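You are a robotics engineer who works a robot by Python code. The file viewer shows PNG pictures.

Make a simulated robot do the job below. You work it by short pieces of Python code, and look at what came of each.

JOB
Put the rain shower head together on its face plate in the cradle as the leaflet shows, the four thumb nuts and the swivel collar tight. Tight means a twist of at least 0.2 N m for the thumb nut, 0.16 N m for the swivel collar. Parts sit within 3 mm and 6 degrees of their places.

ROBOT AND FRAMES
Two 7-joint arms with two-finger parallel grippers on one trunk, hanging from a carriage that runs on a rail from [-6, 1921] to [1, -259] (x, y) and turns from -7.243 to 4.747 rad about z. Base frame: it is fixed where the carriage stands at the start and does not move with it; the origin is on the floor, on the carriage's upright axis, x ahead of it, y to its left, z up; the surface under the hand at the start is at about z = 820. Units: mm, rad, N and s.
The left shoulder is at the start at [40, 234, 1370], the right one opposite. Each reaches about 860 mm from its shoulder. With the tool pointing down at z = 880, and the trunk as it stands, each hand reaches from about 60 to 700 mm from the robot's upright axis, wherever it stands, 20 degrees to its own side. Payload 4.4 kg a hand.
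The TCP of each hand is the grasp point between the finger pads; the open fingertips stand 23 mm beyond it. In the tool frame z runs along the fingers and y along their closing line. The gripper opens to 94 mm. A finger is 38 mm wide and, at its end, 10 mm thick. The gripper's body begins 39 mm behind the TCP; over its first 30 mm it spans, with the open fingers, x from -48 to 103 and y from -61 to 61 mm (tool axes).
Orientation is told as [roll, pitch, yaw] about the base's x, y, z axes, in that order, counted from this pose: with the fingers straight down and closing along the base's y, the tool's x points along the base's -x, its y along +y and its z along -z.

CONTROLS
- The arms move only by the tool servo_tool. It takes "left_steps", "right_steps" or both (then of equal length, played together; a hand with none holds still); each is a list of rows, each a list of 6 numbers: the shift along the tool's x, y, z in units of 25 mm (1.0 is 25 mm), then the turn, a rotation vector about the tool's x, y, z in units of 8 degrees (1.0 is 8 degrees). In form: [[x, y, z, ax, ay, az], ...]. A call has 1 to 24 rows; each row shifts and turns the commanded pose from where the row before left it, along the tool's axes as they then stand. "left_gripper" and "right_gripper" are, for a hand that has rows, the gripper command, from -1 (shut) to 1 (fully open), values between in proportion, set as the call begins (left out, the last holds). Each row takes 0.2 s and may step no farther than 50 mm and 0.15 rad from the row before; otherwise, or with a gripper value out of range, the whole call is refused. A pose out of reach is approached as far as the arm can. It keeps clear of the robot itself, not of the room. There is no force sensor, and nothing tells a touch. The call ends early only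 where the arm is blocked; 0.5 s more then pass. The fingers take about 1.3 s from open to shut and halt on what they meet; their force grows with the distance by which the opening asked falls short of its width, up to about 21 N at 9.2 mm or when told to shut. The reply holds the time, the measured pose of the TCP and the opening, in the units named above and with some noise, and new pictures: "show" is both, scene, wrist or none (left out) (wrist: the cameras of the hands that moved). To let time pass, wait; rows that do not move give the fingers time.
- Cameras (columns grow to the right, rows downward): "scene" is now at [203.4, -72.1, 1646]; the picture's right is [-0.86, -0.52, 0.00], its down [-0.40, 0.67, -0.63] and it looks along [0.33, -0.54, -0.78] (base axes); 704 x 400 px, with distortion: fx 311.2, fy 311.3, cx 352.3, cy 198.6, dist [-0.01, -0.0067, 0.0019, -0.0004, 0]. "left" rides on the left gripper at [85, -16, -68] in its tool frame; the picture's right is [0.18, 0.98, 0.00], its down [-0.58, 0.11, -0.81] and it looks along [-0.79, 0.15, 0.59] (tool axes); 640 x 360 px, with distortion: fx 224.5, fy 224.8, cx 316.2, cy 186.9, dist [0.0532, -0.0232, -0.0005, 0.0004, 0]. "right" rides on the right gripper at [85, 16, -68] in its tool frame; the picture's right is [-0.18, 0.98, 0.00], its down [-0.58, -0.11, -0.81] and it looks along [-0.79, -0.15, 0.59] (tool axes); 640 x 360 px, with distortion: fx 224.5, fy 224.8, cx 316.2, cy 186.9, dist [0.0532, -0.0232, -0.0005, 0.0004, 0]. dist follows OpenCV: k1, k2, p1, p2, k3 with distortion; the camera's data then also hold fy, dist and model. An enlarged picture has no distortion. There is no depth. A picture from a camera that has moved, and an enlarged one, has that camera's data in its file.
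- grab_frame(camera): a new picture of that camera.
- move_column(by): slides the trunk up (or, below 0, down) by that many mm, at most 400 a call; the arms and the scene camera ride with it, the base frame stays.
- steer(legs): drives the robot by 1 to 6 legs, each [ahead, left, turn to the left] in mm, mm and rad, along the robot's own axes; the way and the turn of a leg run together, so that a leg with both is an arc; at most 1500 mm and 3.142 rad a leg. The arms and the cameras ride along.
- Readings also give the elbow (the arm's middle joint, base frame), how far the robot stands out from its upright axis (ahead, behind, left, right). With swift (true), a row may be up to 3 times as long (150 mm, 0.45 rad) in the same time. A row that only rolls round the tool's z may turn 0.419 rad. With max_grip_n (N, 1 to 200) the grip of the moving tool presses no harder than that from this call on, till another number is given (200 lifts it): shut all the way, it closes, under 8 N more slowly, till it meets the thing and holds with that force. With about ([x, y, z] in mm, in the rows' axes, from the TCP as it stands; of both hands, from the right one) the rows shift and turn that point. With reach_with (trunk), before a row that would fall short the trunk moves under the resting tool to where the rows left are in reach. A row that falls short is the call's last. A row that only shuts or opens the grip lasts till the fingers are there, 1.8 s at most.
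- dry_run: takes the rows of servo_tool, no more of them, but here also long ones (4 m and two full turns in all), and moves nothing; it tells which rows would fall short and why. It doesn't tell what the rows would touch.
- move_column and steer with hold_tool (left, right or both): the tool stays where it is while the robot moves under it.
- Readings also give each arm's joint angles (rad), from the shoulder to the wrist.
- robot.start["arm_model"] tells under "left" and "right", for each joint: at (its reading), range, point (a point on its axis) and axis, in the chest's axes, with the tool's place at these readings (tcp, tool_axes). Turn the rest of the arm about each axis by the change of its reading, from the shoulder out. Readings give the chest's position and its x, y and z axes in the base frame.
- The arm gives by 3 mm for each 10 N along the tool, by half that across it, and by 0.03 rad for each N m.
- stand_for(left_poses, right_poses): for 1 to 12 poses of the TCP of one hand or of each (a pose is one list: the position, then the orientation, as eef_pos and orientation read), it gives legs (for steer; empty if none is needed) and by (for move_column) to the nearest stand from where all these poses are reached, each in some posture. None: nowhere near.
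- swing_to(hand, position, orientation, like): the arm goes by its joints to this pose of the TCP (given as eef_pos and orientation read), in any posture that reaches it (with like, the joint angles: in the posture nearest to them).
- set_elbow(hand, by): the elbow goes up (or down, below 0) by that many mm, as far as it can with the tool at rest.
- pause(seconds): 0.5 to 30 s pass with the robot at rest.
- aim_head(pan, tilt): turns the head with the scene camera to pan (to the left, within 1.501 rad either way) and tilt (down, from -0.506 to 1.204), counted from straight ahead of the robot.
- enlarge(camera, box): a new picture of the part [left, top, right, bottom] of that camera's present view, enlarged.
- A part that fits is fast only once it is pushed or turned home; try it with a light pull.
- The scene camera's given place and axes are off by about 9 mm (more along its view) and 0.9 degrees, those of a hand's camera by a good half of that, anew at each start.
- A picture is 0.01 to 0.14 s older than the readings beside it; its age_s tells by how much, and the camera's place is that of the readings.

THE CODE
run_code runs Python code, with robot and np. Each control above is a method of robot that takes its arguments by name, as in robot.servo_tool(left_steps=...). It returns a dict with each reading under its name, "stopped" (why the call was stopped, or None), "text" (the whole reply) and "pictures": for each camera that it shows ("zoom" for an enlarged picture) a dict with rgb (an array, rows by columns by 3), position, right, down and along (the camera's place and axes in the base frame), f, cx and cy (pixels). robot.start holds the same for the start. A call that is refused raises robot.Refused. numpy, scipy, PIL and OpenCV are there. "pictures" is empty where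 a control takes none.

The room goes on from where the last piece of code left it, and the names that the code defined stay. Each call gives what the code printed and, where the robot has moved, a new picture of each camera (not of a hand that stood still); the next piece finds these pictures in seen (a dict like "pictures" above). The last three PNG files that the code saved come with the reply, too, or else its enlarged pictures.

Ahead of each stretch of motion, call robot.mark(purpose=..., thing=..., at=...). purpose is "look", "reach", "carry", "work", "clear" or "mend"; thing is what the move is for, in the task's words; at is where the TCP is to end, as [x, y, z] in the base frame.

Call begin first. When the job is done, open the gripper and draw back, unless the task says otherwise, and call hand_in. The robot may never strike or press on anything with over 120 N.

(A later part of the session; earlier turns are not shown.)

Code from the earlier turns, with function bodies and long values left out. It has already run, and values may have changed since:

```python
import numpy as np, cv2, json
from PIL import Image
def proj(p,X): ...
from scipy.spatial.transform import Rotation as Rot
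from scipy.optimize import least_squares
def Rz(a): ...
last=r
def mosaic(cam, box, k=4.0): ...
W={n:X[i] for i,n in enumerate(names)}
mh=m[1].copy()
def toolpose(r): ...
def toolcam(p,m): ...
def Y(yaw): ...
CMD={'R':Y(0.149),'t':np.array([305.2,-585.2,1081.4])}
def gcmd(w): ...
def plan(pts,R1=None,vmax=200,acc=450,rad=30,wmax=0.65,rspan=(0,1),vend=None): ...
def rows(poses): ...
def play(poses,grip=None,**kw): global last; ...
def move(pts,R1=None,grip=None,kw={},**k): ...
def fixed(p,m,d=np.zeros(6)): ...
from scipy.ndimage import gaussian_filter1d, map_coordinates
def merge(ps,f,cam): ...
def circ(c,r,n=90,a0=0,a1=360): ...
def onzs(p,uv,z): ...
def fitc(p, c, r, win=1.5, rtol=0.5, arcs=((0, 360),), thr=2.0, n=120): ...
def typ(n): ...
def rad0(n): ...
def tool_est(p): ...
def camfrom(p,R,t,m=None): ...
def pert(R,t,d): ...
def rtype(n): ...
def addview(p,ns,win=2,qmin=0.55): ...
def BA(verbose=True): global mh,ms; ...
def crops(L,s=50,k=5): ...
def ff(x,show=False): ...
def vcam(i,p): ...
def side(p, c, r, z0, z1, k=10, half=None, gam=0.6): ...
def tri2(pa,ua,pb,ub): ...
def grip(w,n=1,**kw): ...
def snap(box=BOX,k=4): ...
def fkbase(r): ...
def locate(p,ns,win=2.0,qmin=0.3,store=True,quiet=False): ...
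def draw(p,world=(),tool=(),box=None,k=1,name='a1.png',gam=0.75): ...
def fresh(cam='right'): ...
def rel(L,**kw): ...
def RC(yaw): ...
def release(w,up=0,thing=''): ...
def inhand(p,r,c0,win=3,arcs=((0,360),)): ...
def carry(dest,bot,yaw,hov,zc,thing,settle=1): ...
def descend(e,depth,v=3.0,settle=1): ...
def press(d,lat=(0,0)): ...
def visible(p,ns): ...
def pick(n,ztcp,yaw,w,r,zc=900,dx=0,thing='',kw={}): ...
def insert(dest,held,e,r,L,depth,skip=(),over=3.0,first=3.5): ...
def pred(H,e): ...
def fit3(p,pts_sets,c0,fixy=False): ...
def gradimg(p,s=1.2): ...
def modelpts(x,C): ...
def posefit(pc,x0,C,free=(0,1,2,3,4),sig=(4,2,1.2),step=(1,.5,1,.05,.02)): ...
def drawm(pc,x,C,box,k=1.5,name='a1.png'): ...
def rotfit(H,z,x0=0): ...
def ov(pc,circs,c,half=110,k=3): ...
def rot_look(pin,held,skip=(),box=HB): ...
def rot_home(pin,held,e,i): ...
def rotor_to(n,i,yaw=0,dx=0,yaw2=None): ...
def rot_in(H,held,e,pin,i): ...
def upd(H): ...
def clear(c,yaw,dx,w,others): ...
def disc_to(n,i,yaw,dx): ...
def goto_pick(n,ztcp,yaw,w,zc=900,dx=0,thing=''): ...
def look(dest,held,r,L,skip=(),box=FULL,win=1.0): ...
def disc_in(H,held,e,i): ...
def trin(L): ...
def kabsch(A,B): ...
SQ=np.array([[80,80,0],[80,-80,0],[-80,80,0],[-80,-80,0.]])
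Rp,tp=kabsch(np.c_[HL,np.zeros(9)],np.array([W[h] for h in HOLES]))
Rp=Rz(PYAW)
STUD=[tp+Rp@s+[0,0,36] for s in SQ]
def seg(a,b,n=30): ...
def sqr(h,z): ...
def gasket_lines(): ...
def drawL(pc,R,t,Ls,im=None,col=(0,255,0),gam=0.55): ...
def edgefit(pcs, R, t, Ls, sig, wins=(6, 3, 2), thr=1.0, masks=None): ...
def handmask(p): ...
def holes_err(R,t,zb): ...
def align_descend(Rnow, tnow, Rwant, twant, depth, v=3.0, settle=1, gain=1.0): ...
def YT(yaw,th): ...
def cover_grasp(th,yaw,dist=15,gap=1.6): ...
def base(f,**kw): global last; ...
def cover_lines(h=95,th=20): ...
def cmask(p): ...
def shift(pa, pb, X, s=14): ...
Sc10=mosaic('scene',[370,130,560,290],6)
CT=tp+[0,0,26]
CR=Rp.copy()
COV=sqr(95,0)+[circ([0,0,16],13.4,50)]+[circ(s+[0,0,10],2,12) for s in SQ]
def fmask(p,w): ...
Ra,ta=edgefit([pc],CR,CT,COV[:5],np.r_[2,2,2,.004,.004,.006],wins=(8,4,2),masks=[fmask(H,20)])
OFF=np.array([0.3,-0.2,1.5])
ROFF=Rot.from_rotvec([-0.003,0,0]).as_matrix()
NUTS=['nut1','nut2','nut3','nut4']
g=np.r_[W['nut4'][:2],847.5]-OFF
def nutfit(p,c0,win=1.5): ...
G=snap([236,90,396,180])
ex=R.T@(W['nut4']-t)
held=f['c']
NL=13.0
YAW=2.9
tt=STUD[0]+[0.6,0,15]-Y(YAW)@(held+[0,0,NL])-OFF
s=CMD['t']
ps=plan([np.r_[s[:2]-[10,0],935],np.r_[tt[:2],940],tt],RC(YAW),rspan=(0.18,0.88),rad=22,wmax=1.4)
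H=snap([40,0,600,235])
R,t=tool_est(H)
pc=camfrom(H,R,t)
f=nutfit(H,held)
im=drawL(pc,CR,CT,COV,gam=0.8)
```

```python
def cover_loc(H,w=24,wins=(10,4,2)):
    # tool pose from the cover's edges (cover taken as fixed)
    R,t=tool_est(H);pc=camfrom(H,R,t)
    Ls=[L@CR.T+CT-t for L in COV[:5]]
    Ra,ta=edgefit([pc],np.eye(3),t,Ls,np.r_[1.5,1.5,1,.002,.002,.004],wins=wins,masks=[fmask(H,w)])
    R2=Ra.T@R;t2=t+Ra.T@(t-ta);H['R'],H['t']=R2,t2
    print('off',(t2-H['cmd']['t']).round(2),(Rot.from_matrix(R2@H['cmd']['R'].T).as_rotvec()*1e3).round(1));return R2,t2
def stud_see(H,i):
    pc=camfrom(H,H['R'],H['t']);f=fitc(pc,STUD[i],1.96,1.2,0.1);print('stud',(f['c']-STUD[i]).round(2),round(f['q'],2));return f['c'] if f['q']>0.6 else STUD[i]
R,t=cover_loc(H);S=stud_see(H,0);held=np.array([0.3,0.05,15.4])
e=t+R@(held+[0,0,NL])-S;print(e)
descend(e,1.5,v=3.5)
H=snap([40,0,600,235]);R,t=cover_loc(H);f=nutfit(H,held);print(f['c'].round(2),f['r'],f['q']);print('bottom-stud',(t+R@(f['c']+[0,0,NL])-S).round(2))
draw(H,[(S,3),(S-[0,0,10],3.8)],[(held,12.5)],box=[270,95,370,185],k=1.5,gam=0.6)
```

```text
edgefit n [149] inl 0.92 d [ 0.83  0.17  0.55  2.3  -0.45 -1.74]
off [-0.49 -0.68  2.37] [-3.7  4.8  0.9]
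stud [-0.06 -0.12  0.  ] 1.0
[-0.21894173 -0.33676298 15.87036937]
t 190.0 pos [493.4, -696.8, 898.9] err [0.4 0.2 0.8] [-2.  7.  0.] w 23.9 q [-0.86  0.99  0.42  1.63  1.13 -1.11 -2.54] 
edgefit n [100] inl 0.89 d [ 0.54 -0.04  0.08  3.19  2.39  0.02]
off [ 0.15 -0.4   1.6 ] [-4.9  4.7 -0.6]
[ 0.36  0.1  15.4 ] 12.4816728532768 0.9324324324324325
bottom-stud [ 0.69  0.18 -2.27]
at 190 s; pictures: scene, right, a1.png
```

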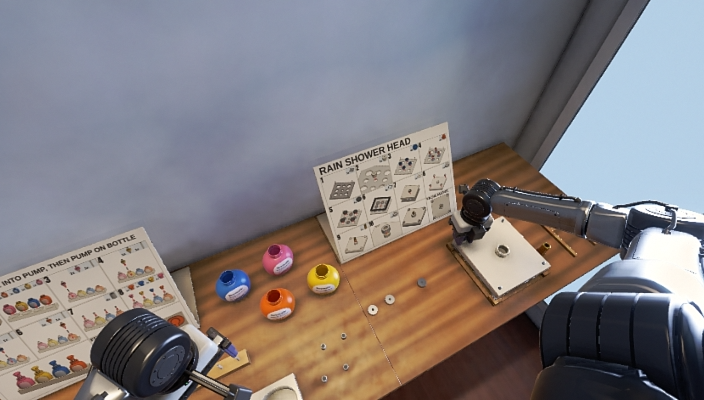

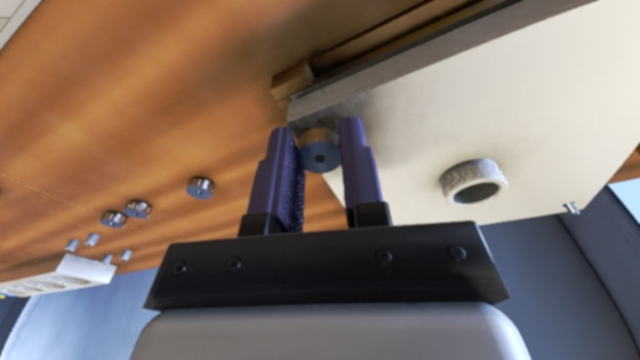

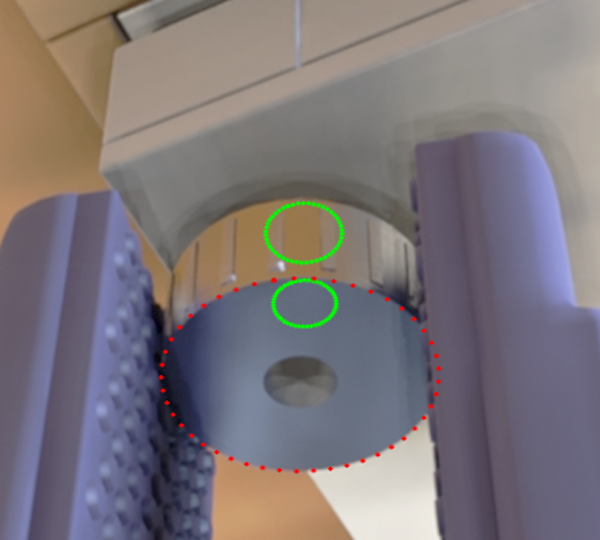

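```python
def nut_state(held,S,show=None):
    H=snap([40,0,600,235]);R,t=cover_loc(H);f=nutfit(H,held);top=t+R@f['c']
    print('held',f['c'].round(2),round(f['r'],2),round(f['q'],2),'nut top - stud top',(top-S).round(2),'top above cover %.2f'%(top[2]-CT[2]))
    if show: draw(H,[],[(held,12.5)],box=[270,95,370,185],k=1.2,gam=0.6,name=show)
    return H,top
rel([[-0.4,-0.1,-2],[-0.5,-0.1,-3.5],[-0.5,-0.1,-3.5]])
H,top=nut_state(held,S,'a1.png')
```

```text
t 190.7 pos [493.4, -697.6, 896.2] err [ 0.9 -0.5  1.6] [-4.  8.  0.] w 23.8 q [-0.86  0.99  0.41  1.63  1.12 -1.11 -2.54] 
edgefit n [94] inl 0.9 d [ 0.74 -0.54  0.54  2.35  0.61  0.99]
off [ 0.39 -0.48  1.59] [-5.7  5.7 -0.5]
held [ 0.18  0.16 15.4 ] 12.35 0.99 nut top - stud top [ 0.28 -0.01  7.21] top above cover 17.21
at 191 s; pictures: scene, right, a1.png
```

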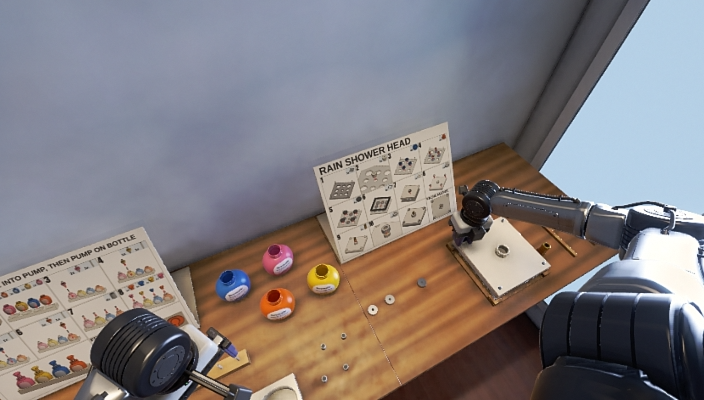

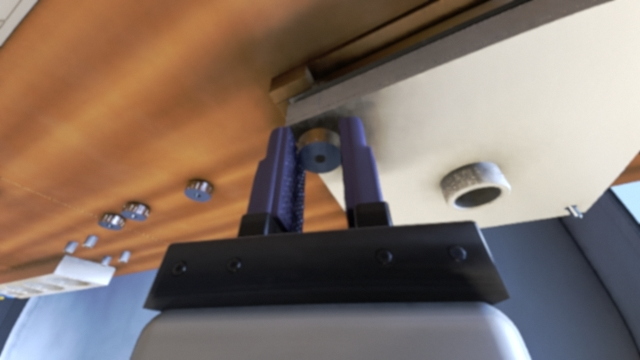

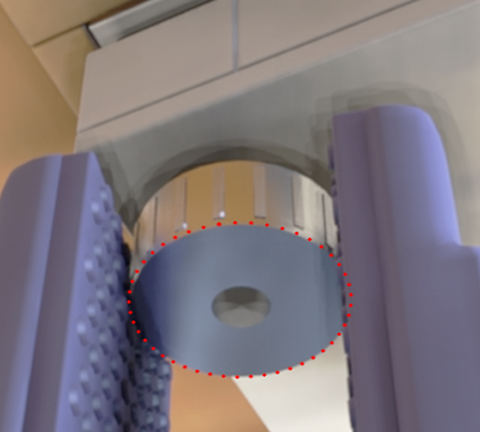

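```python
rel([[0,0,-2],[0,0,-3.5],[0,0,-3.5]])
H,top=nut_state(held,S,'a1.png')
```

```text
t 191.4 pos [493.4, -697.6, 896.2] err [ 0.9 -0.5  5.1] [-2.  7.  0.] w 23.8 q [-0.85  0.99  0.41  1.63  1.12 -1.1  -2.54] 
edgefit n [93] inl 0.88 d [ 0.85 -0.41  0.76  2.16  2.35  1.55]
off [ 0.28 -0.62  4.84] [-4.2  3.9 -1.4]
held [ 0.14  0.12 15.4 ] 12.32 1.0 nut top - stud top [ 0.17 -0.07  6.97] top above cover 16.97
at 191 s; pictures: scene, a1.png
```

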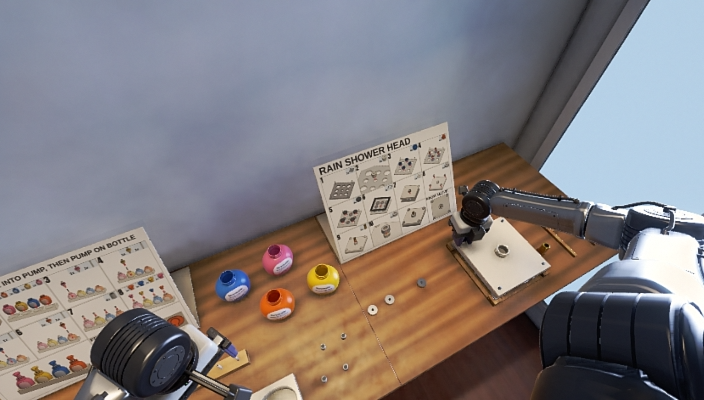

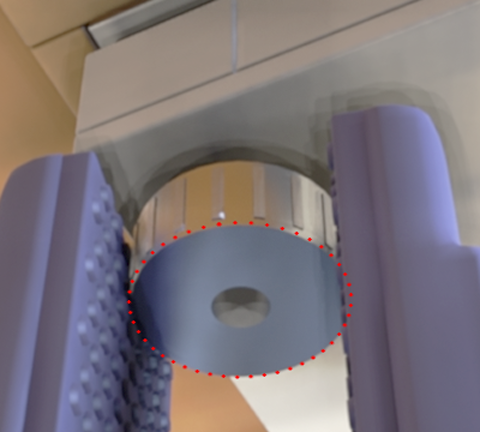

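```python
def roll(ang,dz=0,grip=None,wm=0.40,lead=0,tail=0,lat=(0,0),**kw):
    # roll about the tool's z (positive: clockwise from above), dz: shift upward over the stroke
    n=max(2,int(np.ceil(abs(ang)/wm+1.0)));w=np.ones(n);w[0]=w[-1]=0.5
    while abs(ang)/w.sum()>wm: w=np.r_[0.5,np.ones(len(w)-1),0.5]
    c=np.cumsum(w)/w.sum();R_,t_=CMD['R'].copy(),CMD['t'].copy()
    ps=[(R_,t_)]*lead+[(R_@Rz(ang*s),t_+np.array([lat[0],lat[1],dz])*s) for s in c];return play(ps+[ps[-1]]*tail,grip,**kw)
robot.mark(purpose='work',thing='thumb nut',at=[float(a) for a in CMD['t']])
H0=H
roll(5.25,0)
H,top=nut_state(held,S,'a1.png')
```

```text
t 194.8 pos [493.2, -698.0, 894.7] err [ 0.7 -0.9  3.6] [-0.  0.  7.] w 23.4 q [ 0.07  0.18  1.23  1.62 -0.   -1.82  1.67] 
edgefit n [53] inl 0.93 d [ 1.67  0.12  0.23  0.4  -0.66 -7.7 ]
off [-0.13 -0.53  3.95] [-0.2  0.6 13.5]
held [-0.12  0.14 15.4 ] 12.47 0.96 nut top - stud top [-0.28  0.04  6.07] top above cover 16.07
at 195 s; pictures: scene, right, a1.png
```

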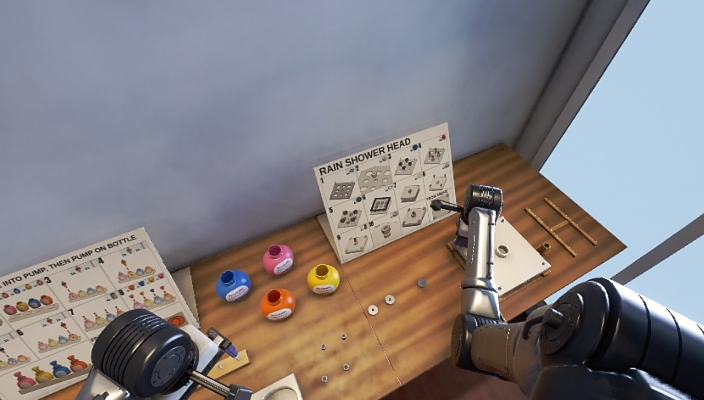

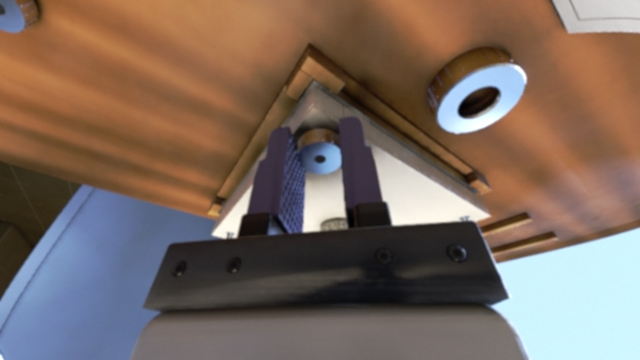

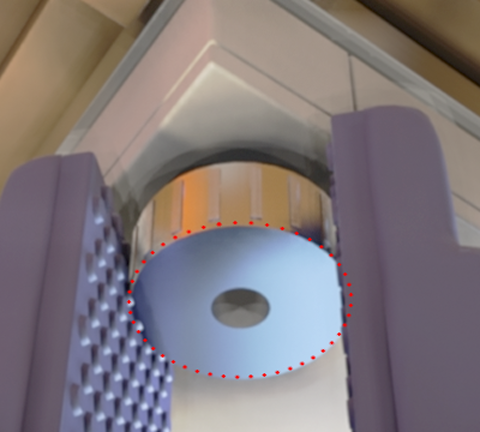

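```python
print(last['right_elbow'],[l for l in last['text'].split('\n') if 'allow' in l])
def ribs(H,c,z0=3,z1=7):
    # brightness along the nut's knurl, by angle in the tool frame
    a=np.linspace(-55,40,381);pt=toolcam(H,mh);o=0
    for z in np.linspace(z0,z1,9):
        uv=proj(pt,circ(c+[0,0,z],12.6,381,-55,40)).astype(np.float32);o=o+cv2.remap(H['rgb'],uv[None,:,0],uv[None,:,1],cv2.INTER_LINEAR)[0].mean(1)
    return o/9
roll(-5.0,2.2,grip=33,lead=1);print(last['right_elbow'])
Hb,top=nut_state(held,S,'a2.png')
roll(5.0,-1.1,grip=0,lead=1);print(last['right_elbow'])
H,top=nut_state(held,S,'a1.png')
```

```text
[240.9, -495.6, 1008.4] ["right joints allow a turn about the tool's z of: [2.443, -5.76]"]
t 198.7 pos [492.7, -697.7, 894.0] err [ 0.2 -0.6  0.7] [0. 2. 3.] w 32.4 q [-0.83  0.94  0.43  1.63  1.09 -1.14 -2.32] 
[210.0, -766.4, 1206.4]
edgefit n [74] inl 0.85 d [ 0.01 -0.76 -1.47  0.29 -0.39  0.24]
off [ 0.79 -0.18  2.9 ] [0.4 2.7 3.5]
held [ 1.24  0.62 15.4 ] 12.27 1.0 nut top - stud top [ 1.4  -0.54  7.22] top above cover 17.22
t 202.9 pos [491.4, -697.0, 895.0] err [-1.1  0.1  2.8] [ 1.  6. -3.] w 24.1 q [ 0.08  0.18  1.23  1.62 -0.01 -1.82  1.67] 
[243.1, -493.6, 1008.1]
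edgefit n [51] inl 0.91 d [-0.53  0.6   0.31  0.4  -0.48 -1.09]
off [-0.39 -0.97  2.3 ] [ 1.2  5.6 -2. ]
held [ 0.68  0.18 15.4 ] 12.4 0.99 nut top - stud top [-0.02  0.16  5.53] top above cover 15.53
at 203 s; pictures: scene, a2.png, a1.png
```

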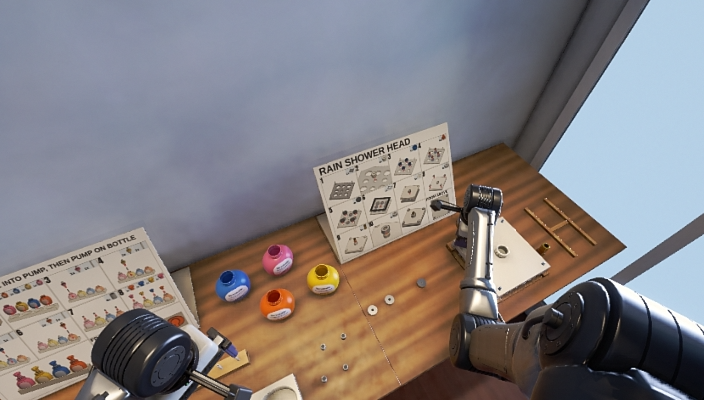

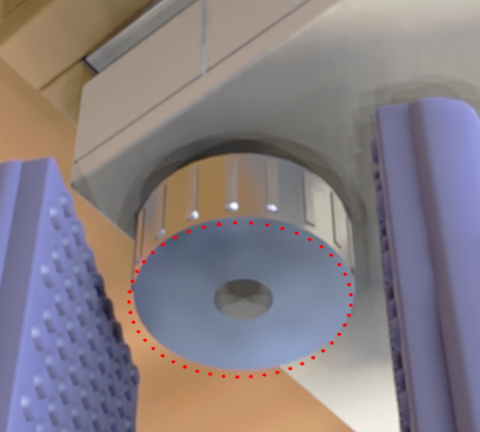

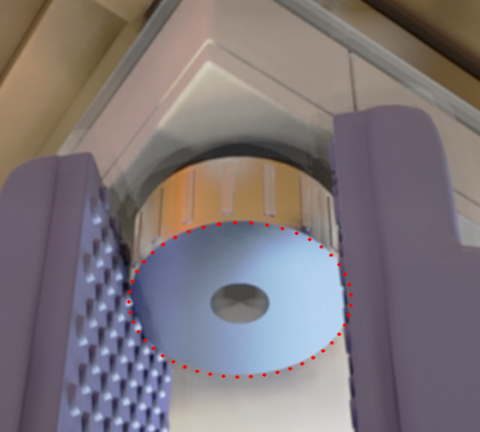

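```python
def nut_state(held,S,show=None):
    H=snap([40,0,600,235]);R,t=cover_loc(H);f=nutfit(H,held,2.5);top=t+R@f['c'];o=camfrom(H,R,t)['position'];d=top-o
    k=((S-o)[:2]@d[:2])/(d[:2]@d[:2]);top=o+d*k;c=R.T@(top-t);H['nut']=c
    print('nut in tool',c.round(2),'r',round(f['r']*k,2),round(f['q'],2),'side',(top-S)[:2].round(2),'top above cover %.2f'%(top[2]-CT[2]),'elbow',last['right_elbow'])
    if show: draw(H,[],[(c,12.5)],box=[270,95,370,185],k=1.2,gam=0.6,name=show)
    return H,top
print(robot.dry_run(right_steps=[[0,0,0,0,0,-5.4/np.radians(8)],[0,0,0,0,0,6.6/np.radians(8)]])['text'])
roll(-5.4,0,grip=33,lead=1)
roll(6.6,-1.05,grip=0,lead=1)
H,top=nut_state(held,S,'a1.png')
```

```text
every row is in reach
t 207.0 pos [493.5, -697.9, 893.7] err [ 1.  -0.8  1.5] [4. 2. 3.] w 33.2 q [-0.87  1.02  0.38  1.61  1.15 -1.06 -2.68] 
t 211.7 pos [493.2, -697.0, 892.6] err [0.7 0.1 1.5] [ 3.  3. -0.] w 23.5 q [ 0.35  0.12  1.5   1.62 -0.35 -1.76  2.55] 
edgefit n [77] inl 0.92 d [-0.28  0.93 -0.67  0.09  0.75  3.72]
off [ 1.16 -1.36  1.75] [ 1.8  1.6 -3.8]
nut in tool [-1.16  0.07 15.2 ] r 12.43 1.0 side [-0.11 -0.16] top above cover 14.13 elbow [308.5, -429.7, 1023.0]
at 212 s; pictures: scene, right, a1.png
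```

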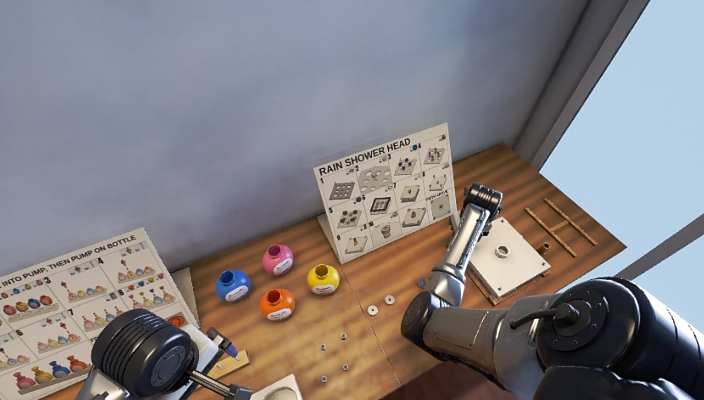

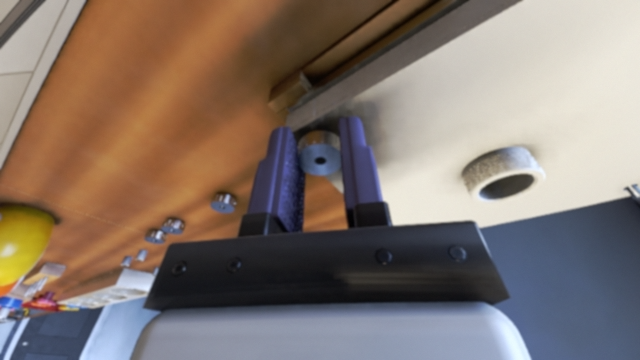

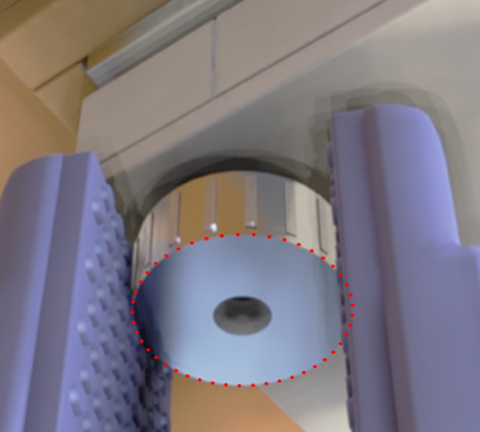

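```python
def rib_phase(H,c):
    o=ribs(H,c);g=np.abs(np.gradient(gaussian_filter1d(o,1.5)));a=np.radians(np.linspace(-55,40,381));best=[]
    return g
def stroke(back,fwd,dzb=0,dzf=-1.05,show=True):
    roll(-back,dzb,grip=33,lead=1)
    A=snap([270,95,370,185]);
    roll(fwd,dzf,grip=0,lead=1)
    H,top=nut_state(held,S)
    if show: Image.fromarray(np.hstack([draw(A,box=[275,105,365,180],k=1.2,gam=0.6,name=None)[:355,:430],draw(H,box=[275,105,365,180],k=1.2,gam=0.6,name=None)[:355,:430]])).save('a1.png')
    return H,top
H,top=stroke(6.5,6.5)
```

```text
t 216.4 pos [493.0, -697.1, 892.3] err [ 0.5 -0.   1.2] [-2. -0.  4.] w 32.6 q [-0.87  1.    0.38  1.62  1.13 -1.07 -2.58] 
t 221.3 pos [492.0, -697.6, 892.6] err [-0.5 -0.5  2.5] [0. 5. 1.] w 23.7 q [ 0.34  0.12  1.48  1.61 -0.33 -1.76  2.57] 
edgefit n [62] inl 0.79 d [ 1.91  1.17  1.81 -0.14 -0.32 -1.83]
off [-2.28 -1.93  0.14] [0.  4.6 3.2]
nut in tool [ 1.42  0.38 13.22] r 12.15 0.97 side [-1.35 -2.08] top above cover 13.44 elbow [303.4, -431.9, 1020.8]
at 221 s; pictures: scene, a1.png
```

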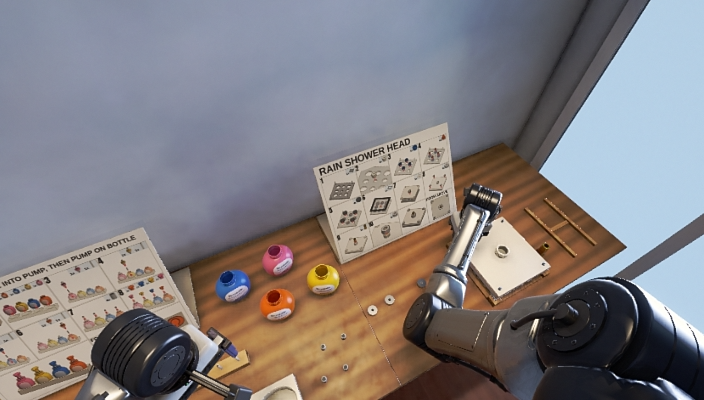

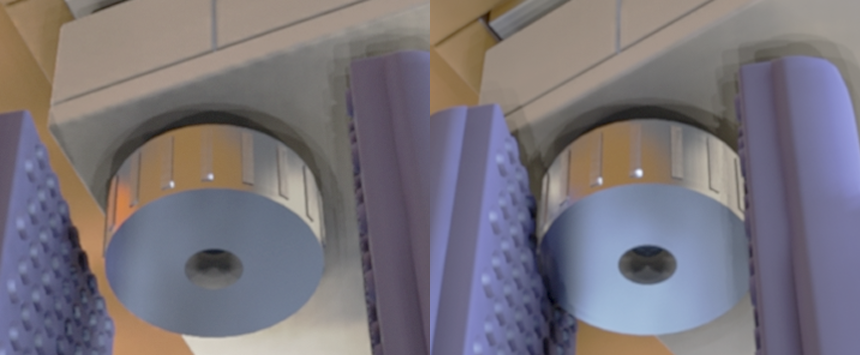

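```python
H,top=stroke(3.4,3.4,0,-0.5)
```

```text
t 224.4 pos [492.1, -696.6, 891.2] err [-0.4  0.5  1.1] [-1.  4.  8.] w 32.8 q [-0.42  0.48  0.76  1.61  0.63 -1.61  0.07] 
t 227.4 pos [493.0, -697.7, 890.0] err [ 0.5 -0.6  0.4] [-2. -5.  9.] w 23.5 q [ 0.33  0.12  1.48  1.61 -0.32 -1.75  2.56] 
edgefit n [81] inl 0.89 d [  0.3    0.39   0.08  -0.55   2.41 -20.25]
off [ 0.76 -1.29  0.84] [-0.9 -6.8 29.3]
nut in tool [-8.900e-01 -1.000e-02  1.398e+01] r 12.51 0.97 side [-0.12 -0.2 ] top above cover 12.89 elbow [305.0, -435.8, 1021.1]
at 227 s; pictures: scene, a1.png
```

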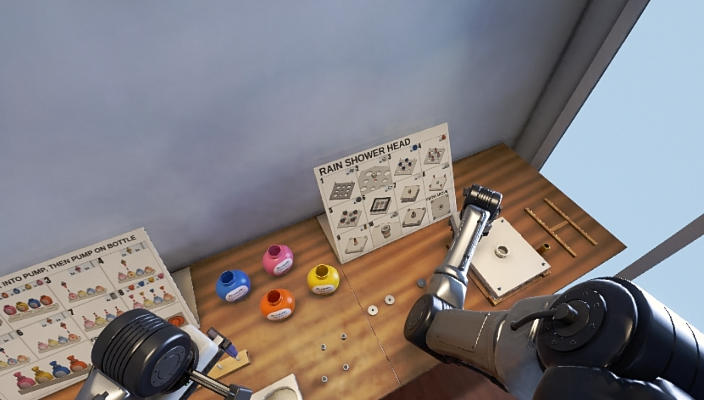

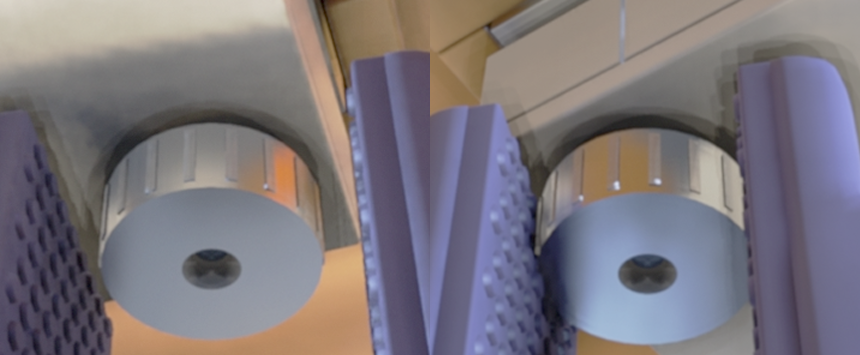

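```python
def rib_angles(H,c):
    o=ribs(H,c,4,7);g=gaussian_filter1d(np.abs(np.gradient(gaussian_filter1d(o,1.2))),7);a=np.linspace(-55,40,381)
    return a,g-gaussian_filter1d(g,50)
def rib_phase(H,per=20.0):
    c=nutfit(H,np.array([0,0,14.8]),3)['c'];a,g=rib_angles(H,c);z=(g*np.exp(2j*np.pi*a/per)).sum();return (np.angle(z)/2/np.pi*per)%per,abs(z)/np.abs(g).sum()
print([(p,round(rib_phase(H,p)[1],2)) for p in (18,20,22.5,24)])
Ha=H
roll(0.17,0,tail=1)
H,top=nut_state(held,S)
print(rib_phase(Ha),rib_phase(H))
Image.fromarray(np.hstack([draw(Ha,box=[275,105,365,180],k=1.2,gam=0.6,name=None)[:355,:430],draw(H,box=[275,105,365,180],k=1.2,gam=0.6,name=None)[:355,:430]])).save('a1.png')
```

```text
[(18, np.float64(0.43)), (20, np.float64(0.7)), (22.5, np.float64(0.22)), (24, np.float64(0.12))]
t 228.0 pos [492.9, -697.8, 890.0] err [ 0.4 -0.7  0.4] [ 3. -0. 12.] w 23.5 q [ 0.43  0.12  1.58  1.61 -0.44 -1.71  2.62] 
edgefit n [51] inl 0.82 d [  2.11  -1.35   0.63  -0.39   2.22 -28.68]
off [-1.59  0.18  0.17] [ 2.3 -2.  40. ]
nut in tool [ 1.87  0.5  11.49] r 12.09 0.96 side [-0.38 -0.43] top above cover 14.70 elbow [329.3, -416.4, 1035.4]
(np.float64(15.018846387450424), np.float64(0.700614152427487)) (np.float64(13.548886430697753), np.float64(0.698868905876698))
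at 228 s; pictures: scene, right, a1.png
```

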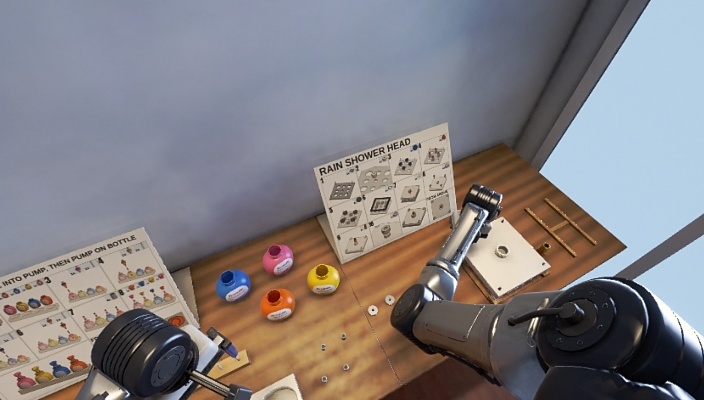

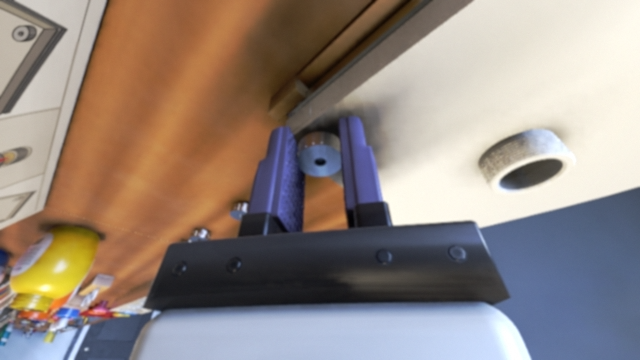

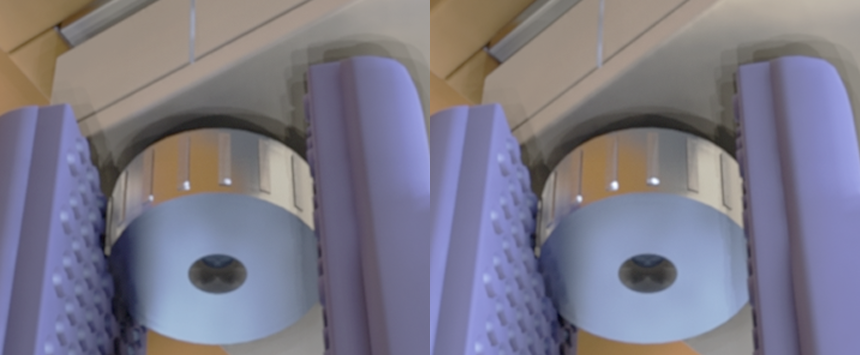

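```python
print([l for l in last['text'].split('\n') if 'allow' in l])
def twist_test(ang=0.17):
    A=snap([270,95,370,185]);roll(ang,0,tail=1);B=snap([270,95,370,185])
    pa,pb=rib_phase(A),rib_phase(B);s=(pa[0]-pb[0]+5)%20-5
    print('twist %.1f deg, pads slipped %.1f deg'%(np.degrees(ang),s),round(pa[1],2),round(pb[1],2));return s,A,B
roll(-2.6,0.4,grip=33,lead=1)
A=snap([270,95,370,185]);print(rib_phase(A))
roll(1.0,-0.1,grip=0,lead=1,wm=0.25)
B=snap([270,95,370,185]);print(rib_phase(B))
s,A2,B2=twist_test()
H,top=nut_state(held,S)
Image.fromarray(np.hstack([draw(p,box=[275,105,365,180],k=1,gam=0.6,name=None)[:295,:355] for p in(A,B,B2)])).save('a1.png')
```

```text
["right joints allow a turn about the tool's z of: [1.047, -6.283]"]
t 230.7 pos [491.9, -697.2, 890.9] err [-0.6 -0.1  0.9] [-2.  3.  5.] w 32.6 q [-0.16  0.29  1.    1.61  0.3  -1.76  0.73] 
(np.float64(1.7973362965222186), np.float64(0.6063399317425283))
t 233.0 pos [492.9, -695.8, 891.5] err [0.4 1.3 1.6] [-1.  3. 10.] w 23.8 q [ 0.07  0.18  1.23  1.61 -0.01 -1.81  1.43] 
(np.float64(8.528691637500165), np.float64(0.5727991534692365))
t 233.8 pos [492.9, -696.8, 890.6] err [0.4 0.3 0.7] [-0.  4.  6.] w 24.1 q [ 0.1   0.17  1.26  1.61 -0.05 -1.81  1.57] 
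twist 9.7 deg, pads slipped 9.3 deg 0.58 0.63
edgefit n [52] inl 0.97 d [  1.26   0.63  -0.25  -0.07   0.   -16.19]
off [-0.31 -0.33  0.61] [ 0.8  4.1 21.5]
nut in tool [ 0.08  0.22 13.99] r 12.39 0.96 side [-0.3   0.36] top above cover 12.95 elbow [249.4, -482.7, 1010.6]
at 234 s; pictures: scene, right, a1.png
```

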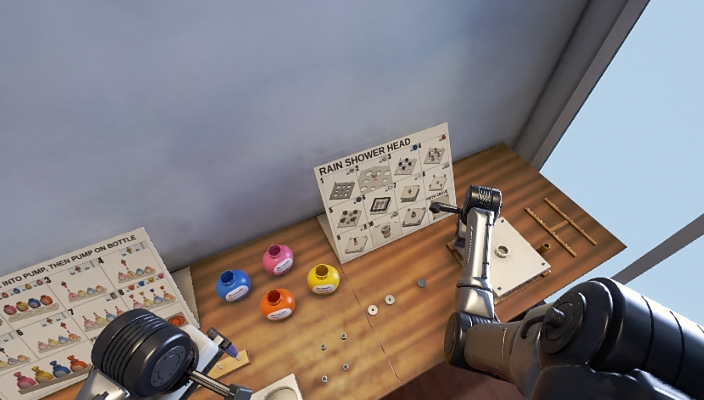

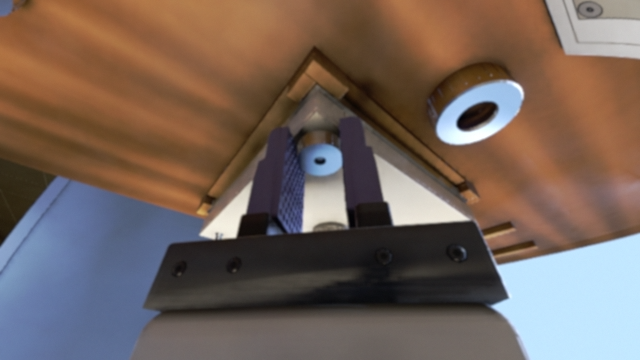

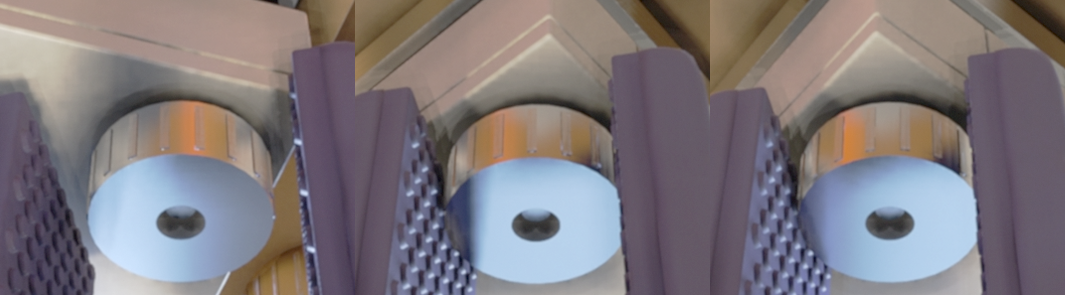

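```python
def springback(A,B):
    # turn of the hand about z between two pictures, from the table's and cradle's texture
    R,t=tool_est(A);pa=camfrom(A,R,t);pb=camfrom(B,R,t);ga,gb=[cv2.cvtColor(p['rgb'],cv2.COLOR_RGB2GRAY) for p in(A,B)]
    m=np.zeros_like(ga);vv,uu=np.mgrid[:ga.shape[0],:ga.shape[1]];ok=fmask(A,33)(np.c_[uu.ravel(),vv.ravel()]).reshape(ga.shape)&(cv2.erode(ga,np.ones((31,31)))>0)
    X=onzs(pa,np.c_[uu.ravel(),vv.ravel()],825);ok&=((abs(X[:,:2]-tp[:2]).max(1)>128)&(np.linalg.norm(X-t,axis=1)<400)&(X@pa['along']>pa['position']@pa['along'])).reshape(ga.shape)
    p0=cv2.goodFeaturesToTrack(ga,150,0.01,15,mask=ok.astype(np.uint8)*255);p1,st,_=cv2.calcOpticalFlowPyrLK(ga,gb,p0,None,winSize=(25,25),maxLevel=3)
    p0,p1=p0[st==1],p1[st==1];X=onzs(pa,p0,825)
    s=least_squares(lambda d:np.r_[(proj(camfrom(B,*pert(R,t,d)),X)-p1).ravel(),d/np.r_[.5,.5,.5,.002,.002,.02]],np.zeros(6),loss='cauchy',x_scale=np.r_[1,1,1,.01,.01,.01])
    return (s.x*[1,1,1,1e3,1e3,1e3]).round(1),len(X),(abs(s.fun)<1).mean().round(2)
robot.mark(purpose='clear',thing='thumb nut',at=[float(a) for a in CMD['t']])
grip(42)
Hr=snap([40,0,600,235]);print(springback(H,Hr))
R,t=tool_est(Hr);pc=camfrom(Hr,R,t)
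Ra,ta=edgefit([pc],CR,CT,COV[:5],np.r_[2,2,1,.002,.002,.02],wins=(14,6,2),masks=[fmask(Hr,42)]);print(ta-CT,Rot.from_matrix(Ra).as_euler('xyz'))
Image.fromarray(cv2.resize(drawL(pc,Ra,ta,COV,gam=0.8),None,fx=.55,fy=.55,interpolation=cv2.INTER_AREA)).save('a1.png')
```

```text
t 235.0 pos [492.9, -696.7, 890.5] err [0.4 0.4 0.6] [-0.  4.  6.] w 41.8 q [ 0.1   0.17  1.26  1.61 -0.05 -1.81  1.57] 
(array([  0.1,   0.1,   0. ,   1.3,   0.2, -14.5]), 55, np.float64(0.83))
edgefit n [24] inl 1.0 d [ 1.14 -0.   -0.1  -0.02  0.04 -4.68]
[ 1.13548582 -0.00128839 -0.09806373] [-2.36598858e-05  3.65688505e-05 -1.80292749e-03]
at 235 s; pictures: scene, right, a1.png
```

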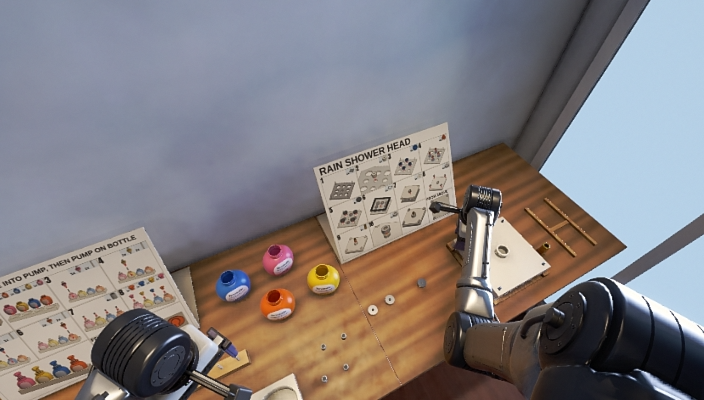

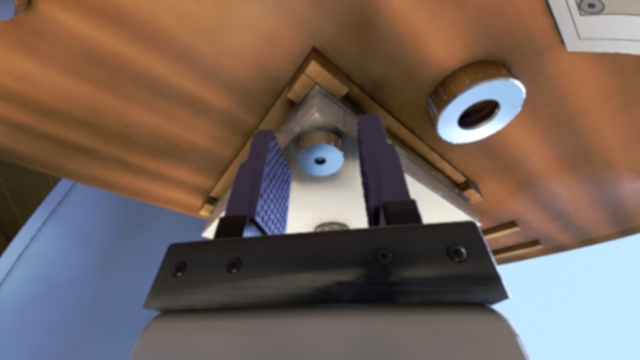

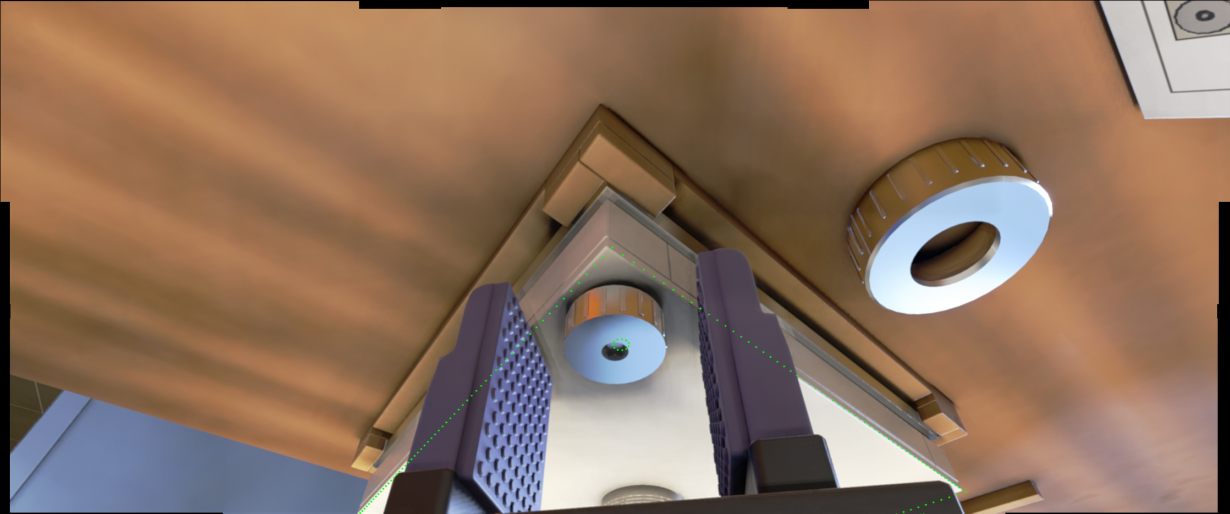

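```python
OFF=np.array([0.3,-0.3,1.4]);ROFF=Rot.from_rotvec([-0.001,0.002,0.001]).as_matrix()
def cover_loc(H,w=24,wins=(8,4,2),yawsd=0.006):
    R,t=tool_est(H);pc=camfrom(H,R,t)
    Ls=[L@CR.T+CT-t for L in COV[:5]]+[circ([0,0,16],17.2,50)@CR.T+CT-t]
    Ra,ta=edgefit([pc],np.eye(3),t,Ls,np.r_[1,1,.7,.002,.002,yawsd],wins=wins,masks=[fmask(H,w)])
    R2=Ra.T@R;t2=t+Ra.T@(t-ta);H['R'],H['t']=R2,t2
    print('off',(t2-H['cmd']['t']).round(2),(Rot.from_matrix(R2@H['cmd']['R'].T).as_rotvec()*1e3).round(1));return R2,t2
def nut_to(n,i,yawp,YAW):
    g=np.r_[W[n][:2],847.5]-OFF
    robot.mark(purpose='reach',thing='thumb nut',at=[float(a) for a in g])
    ps=plan([np.r_[CMD['t'][:2],935],np.r_[g[:2],925],g],RC(yawp),rspan=(0.06,0.85),rad=25,wmax=1.4);play(ps+[ps[-1]],42,swift=True)
    G=snap([236,90,396,180]);R,t=tool_est(G);ex=R.T@(W[n]-t);f=fitc(toolcam(G,mh),ex,12.5,3,0.3);print('before grip',ex.round(2),f['c'].round(2),round(f['r'],2),f['q']);assert f['q']>0.6
    z=[ex[2]];grip(0)
    G=snap([236,90,396,180]);R,t=tool_est(G);ex=R.T@(W[n]-t);z.append(ex[2]);f=nutfit(G,np.r_[f['c'][0],0,np.mean(z)]);held=f['c'];print('in hand',held.round(2),round(f['r'],2),f['q'])
    tt=STUD[i]+[0,0,15]-Y(YAW)@(held+[0,0,NL])-OFF
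    robot.mark(purpose='carry',thing='thumb nut',at=[float(a) for a in tt-[0,0,21]])
    ps=plan([np.r_[CMD['t'][:2],938],np.r_[tt[:2],942],tt],RC(YAW),rspan=(0.1,0.88),rad=22,wmax=1.4)
    d=robot.dry_run(right_steps=rows(ps)[:23]+[[0,0,0,0,0,7.1/np.radians(8)]])['text'];print(len(ps),d)
    play(ps+[ps[-1]]*3,swift=True);print([l for l in last['text'].split('\n') if 'allow' in l])
    H=snap([40,0,600,235]);R,t=cover_loc(H);S=stud_see(H,i);f=nutfit(H,held);print(f['c'].round(2),round(f['r'],2))
    e=t+R@(f['c']+[0,0,NL])-S;print('bottom-stud',e.round(2))
    im=drawL(camfrom(H,R,t),CR,CT,COV,gam=0.8);Image.fromarray(cv2.resize(im[:,300:-300],None,fx=.6,fy=.6,interpolation=cv2.INTER_AREA)).save('a1.png')
    return H,f['c'],S,e
H,held,S,e=nut_to('nut3',3,0.3,3.0)
```

```text
t 238.1 pos [447.4, -537.7, 846.6] err [ 0.1 -0.5  0.5] [ 1. -1.  3.] w 41.8 q [-0.42  0.32  0.44  1.85  0.45 -1.57 -0.04] 
before grip [-0.52 -0.03 14.46] [-0.29  0.85 14.46] 12.47 0.9833333333333333
t 239.3 pos [447.5, -537.6, 846.6] err [ 0.2 -0.4  0.5] [-0. -3.  3.] w 23.9 q [-0.42  0.32  0.44  1.85  0.45 -1.57 -0.04] 
in hand [-0.2   0.13 14.47] 12.48 0.972972972972973
Traceback (most recent call last):
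  File "code82", line 24, in <module>
    H,held,S,e=nut_to('nut3',3,0.3,3.0)
               ~~~~~~^^^^^^^^^^^^^^^^^^
  File "code82", line 18, in nut_to
    d=robot.dry_run(right_steps=rows(ps)[:23]+[[0,0,0,0,0,7.1/np.radians(8)]])['text'];print(len(ps),d)
      ~~~~~~~~~~~~~^^^^^^^^^^^^^^^^^^^^^^^^^^^^^^^^^^^^^^^^^^^^^^^^^^^^^^^^^^^
Refused: 50.85000431786056 is not a number from -50 to 50
at 239 s; pictures: scene, right, 1812_zoom.png, 1814_zoom.png
```

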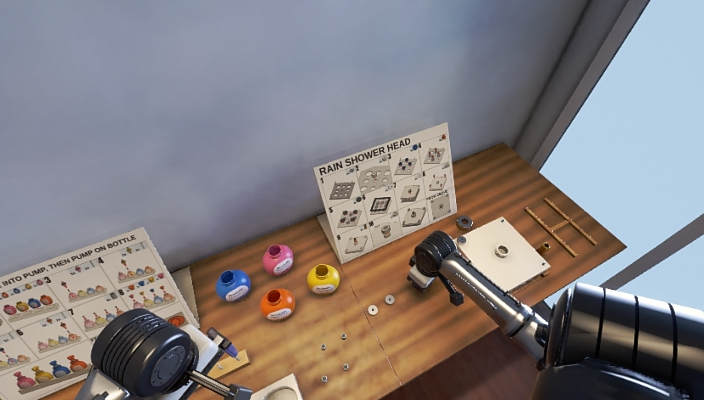

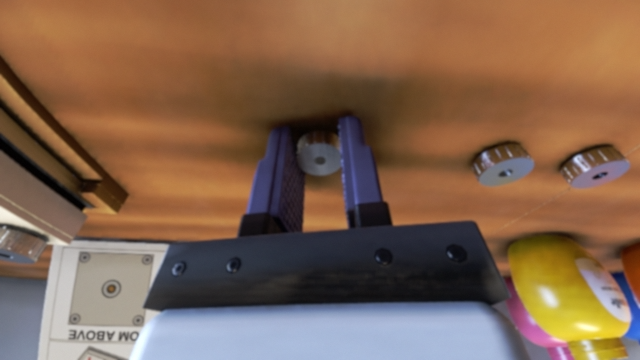

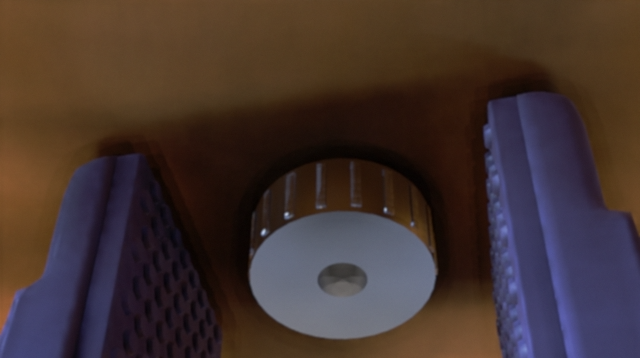

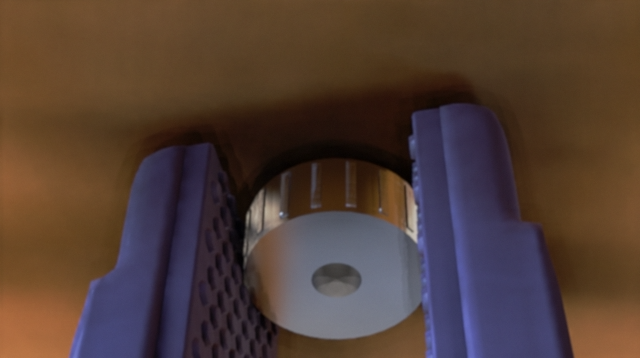

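```python
def nut_pick(n,yawp):
    g=np.r_[W[n][:2],847.5]-OFF
    robot.mark(purpose='reach',thing='thumb nut',at=[float(a) for a in g])
    ps=plan([np.r_[CMD['t'][:2],935],np.r_[g[:2],925],g],RC(yawp),rspan=(0.06,0.85),rad=25,wmax=1.4);play(ps+[ps[-1]],42,swift=True)
    G=snap([236,90,396,180]);R,t=tool_est(G);ex=R.T@(W[n]-t);f=fitc(toolcam(G,mh),ex,12.5,3,0.3);print('before grip',ex.round(2),f['c'].round(2),round(f['r'],2),f['q']);assert f['q']>0.6
    z=[ex[2]];grip(0)
    G=snap([236,90,396,180]);R,t=tool_est(G);ex=R.T@(W[n]-t);z.append(ex[2]);f=nutfit(G,np.r_[f['c'][0],0,np.mean(z)]);held=f['c'];print('in hand',held.round(2),round(f['r'],2),f['q'])
    return held
def nut_carry(held,i,YAW):
    tt=STUD[i]+[0,0,15]-Y(YAW)@(held+[0,0,NL])-OFF
    robot.mark(purpose='carry',thing='thumb nut',at=[float(a) for a in tt-[0,0,21]])
    ps=plan([np.r_[CMD['t'][:2],938],np.r_[tt[:2],942],tt],RC(YAW),rspan=(0.1,0.88),rad=22,wmax=1.4)
    d=robot.dry_run(right_steps=rows(ps)[:22]+[[0,0,0,0,0,3.55/np.radians(8)]]*2)['text'];print(len(ps),d)
    play(ps+[ps[-1]]*3,swift=True);print([l for l in last['text'].split('\n') if 'allow' in l])
    H=snap([40,0,600,235]);R,t=cover_loc(H);S=stud_see(H,i);f=nutfit(H,held);print(f['c'].round(2),round(f['r'],2))
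    e=t+R@(f['c']+[0,0,NL])-S;print('bottom-stud',e.round(2))
    im=drawL(camfrom(H,R,t),CR,CT,COV,gam=0.8);Image.fromarray(cv2.resize(im[:,300:-300],None,fx=.6,fy=.6,interpolation=cv2.INTER_AREA)).save('a1.png')
    return H,f['c'],S,e
H,held,S,e=nut_carry(np.array([-0.2,0.1,14.47]),3,3.0)
```

```text
14 right hand would fall short: row 16 (row 16: joint 1, 7 at its end (1 is at the shoulder); short by 1.0 mm and 1.972 rad; another posture of the arm reaches the last pose; with reach_with the robot looks for a place from which the rows are in reach)
t 245.2 pos [333.6, -858.8, 916.6] err [ 0.5 -1.   2. ] [-6. -0.  2.] w 23.9 q [ 0.87  1.8  -2.44  1.55 -0.06  0.16 -0.98] 
["right joints allow a turn about the tool's z of: [4.887, -2.793]"]
edgefit n [118] inl 0.94 d [-0.95  1.1  -0.03 -1.19  3.3  -3.07]
off [ 1.81 -1.81  2.25] [-5.8 -1.4  4.6]
stud [ 0.11 -0.66  0.  ] 0.79
[-0.32  0.12 14.47] 12.44
bottom-stud [ 1.38 -0.99 15.85]
at 245 s; pictures: scene, right, a1.png
```

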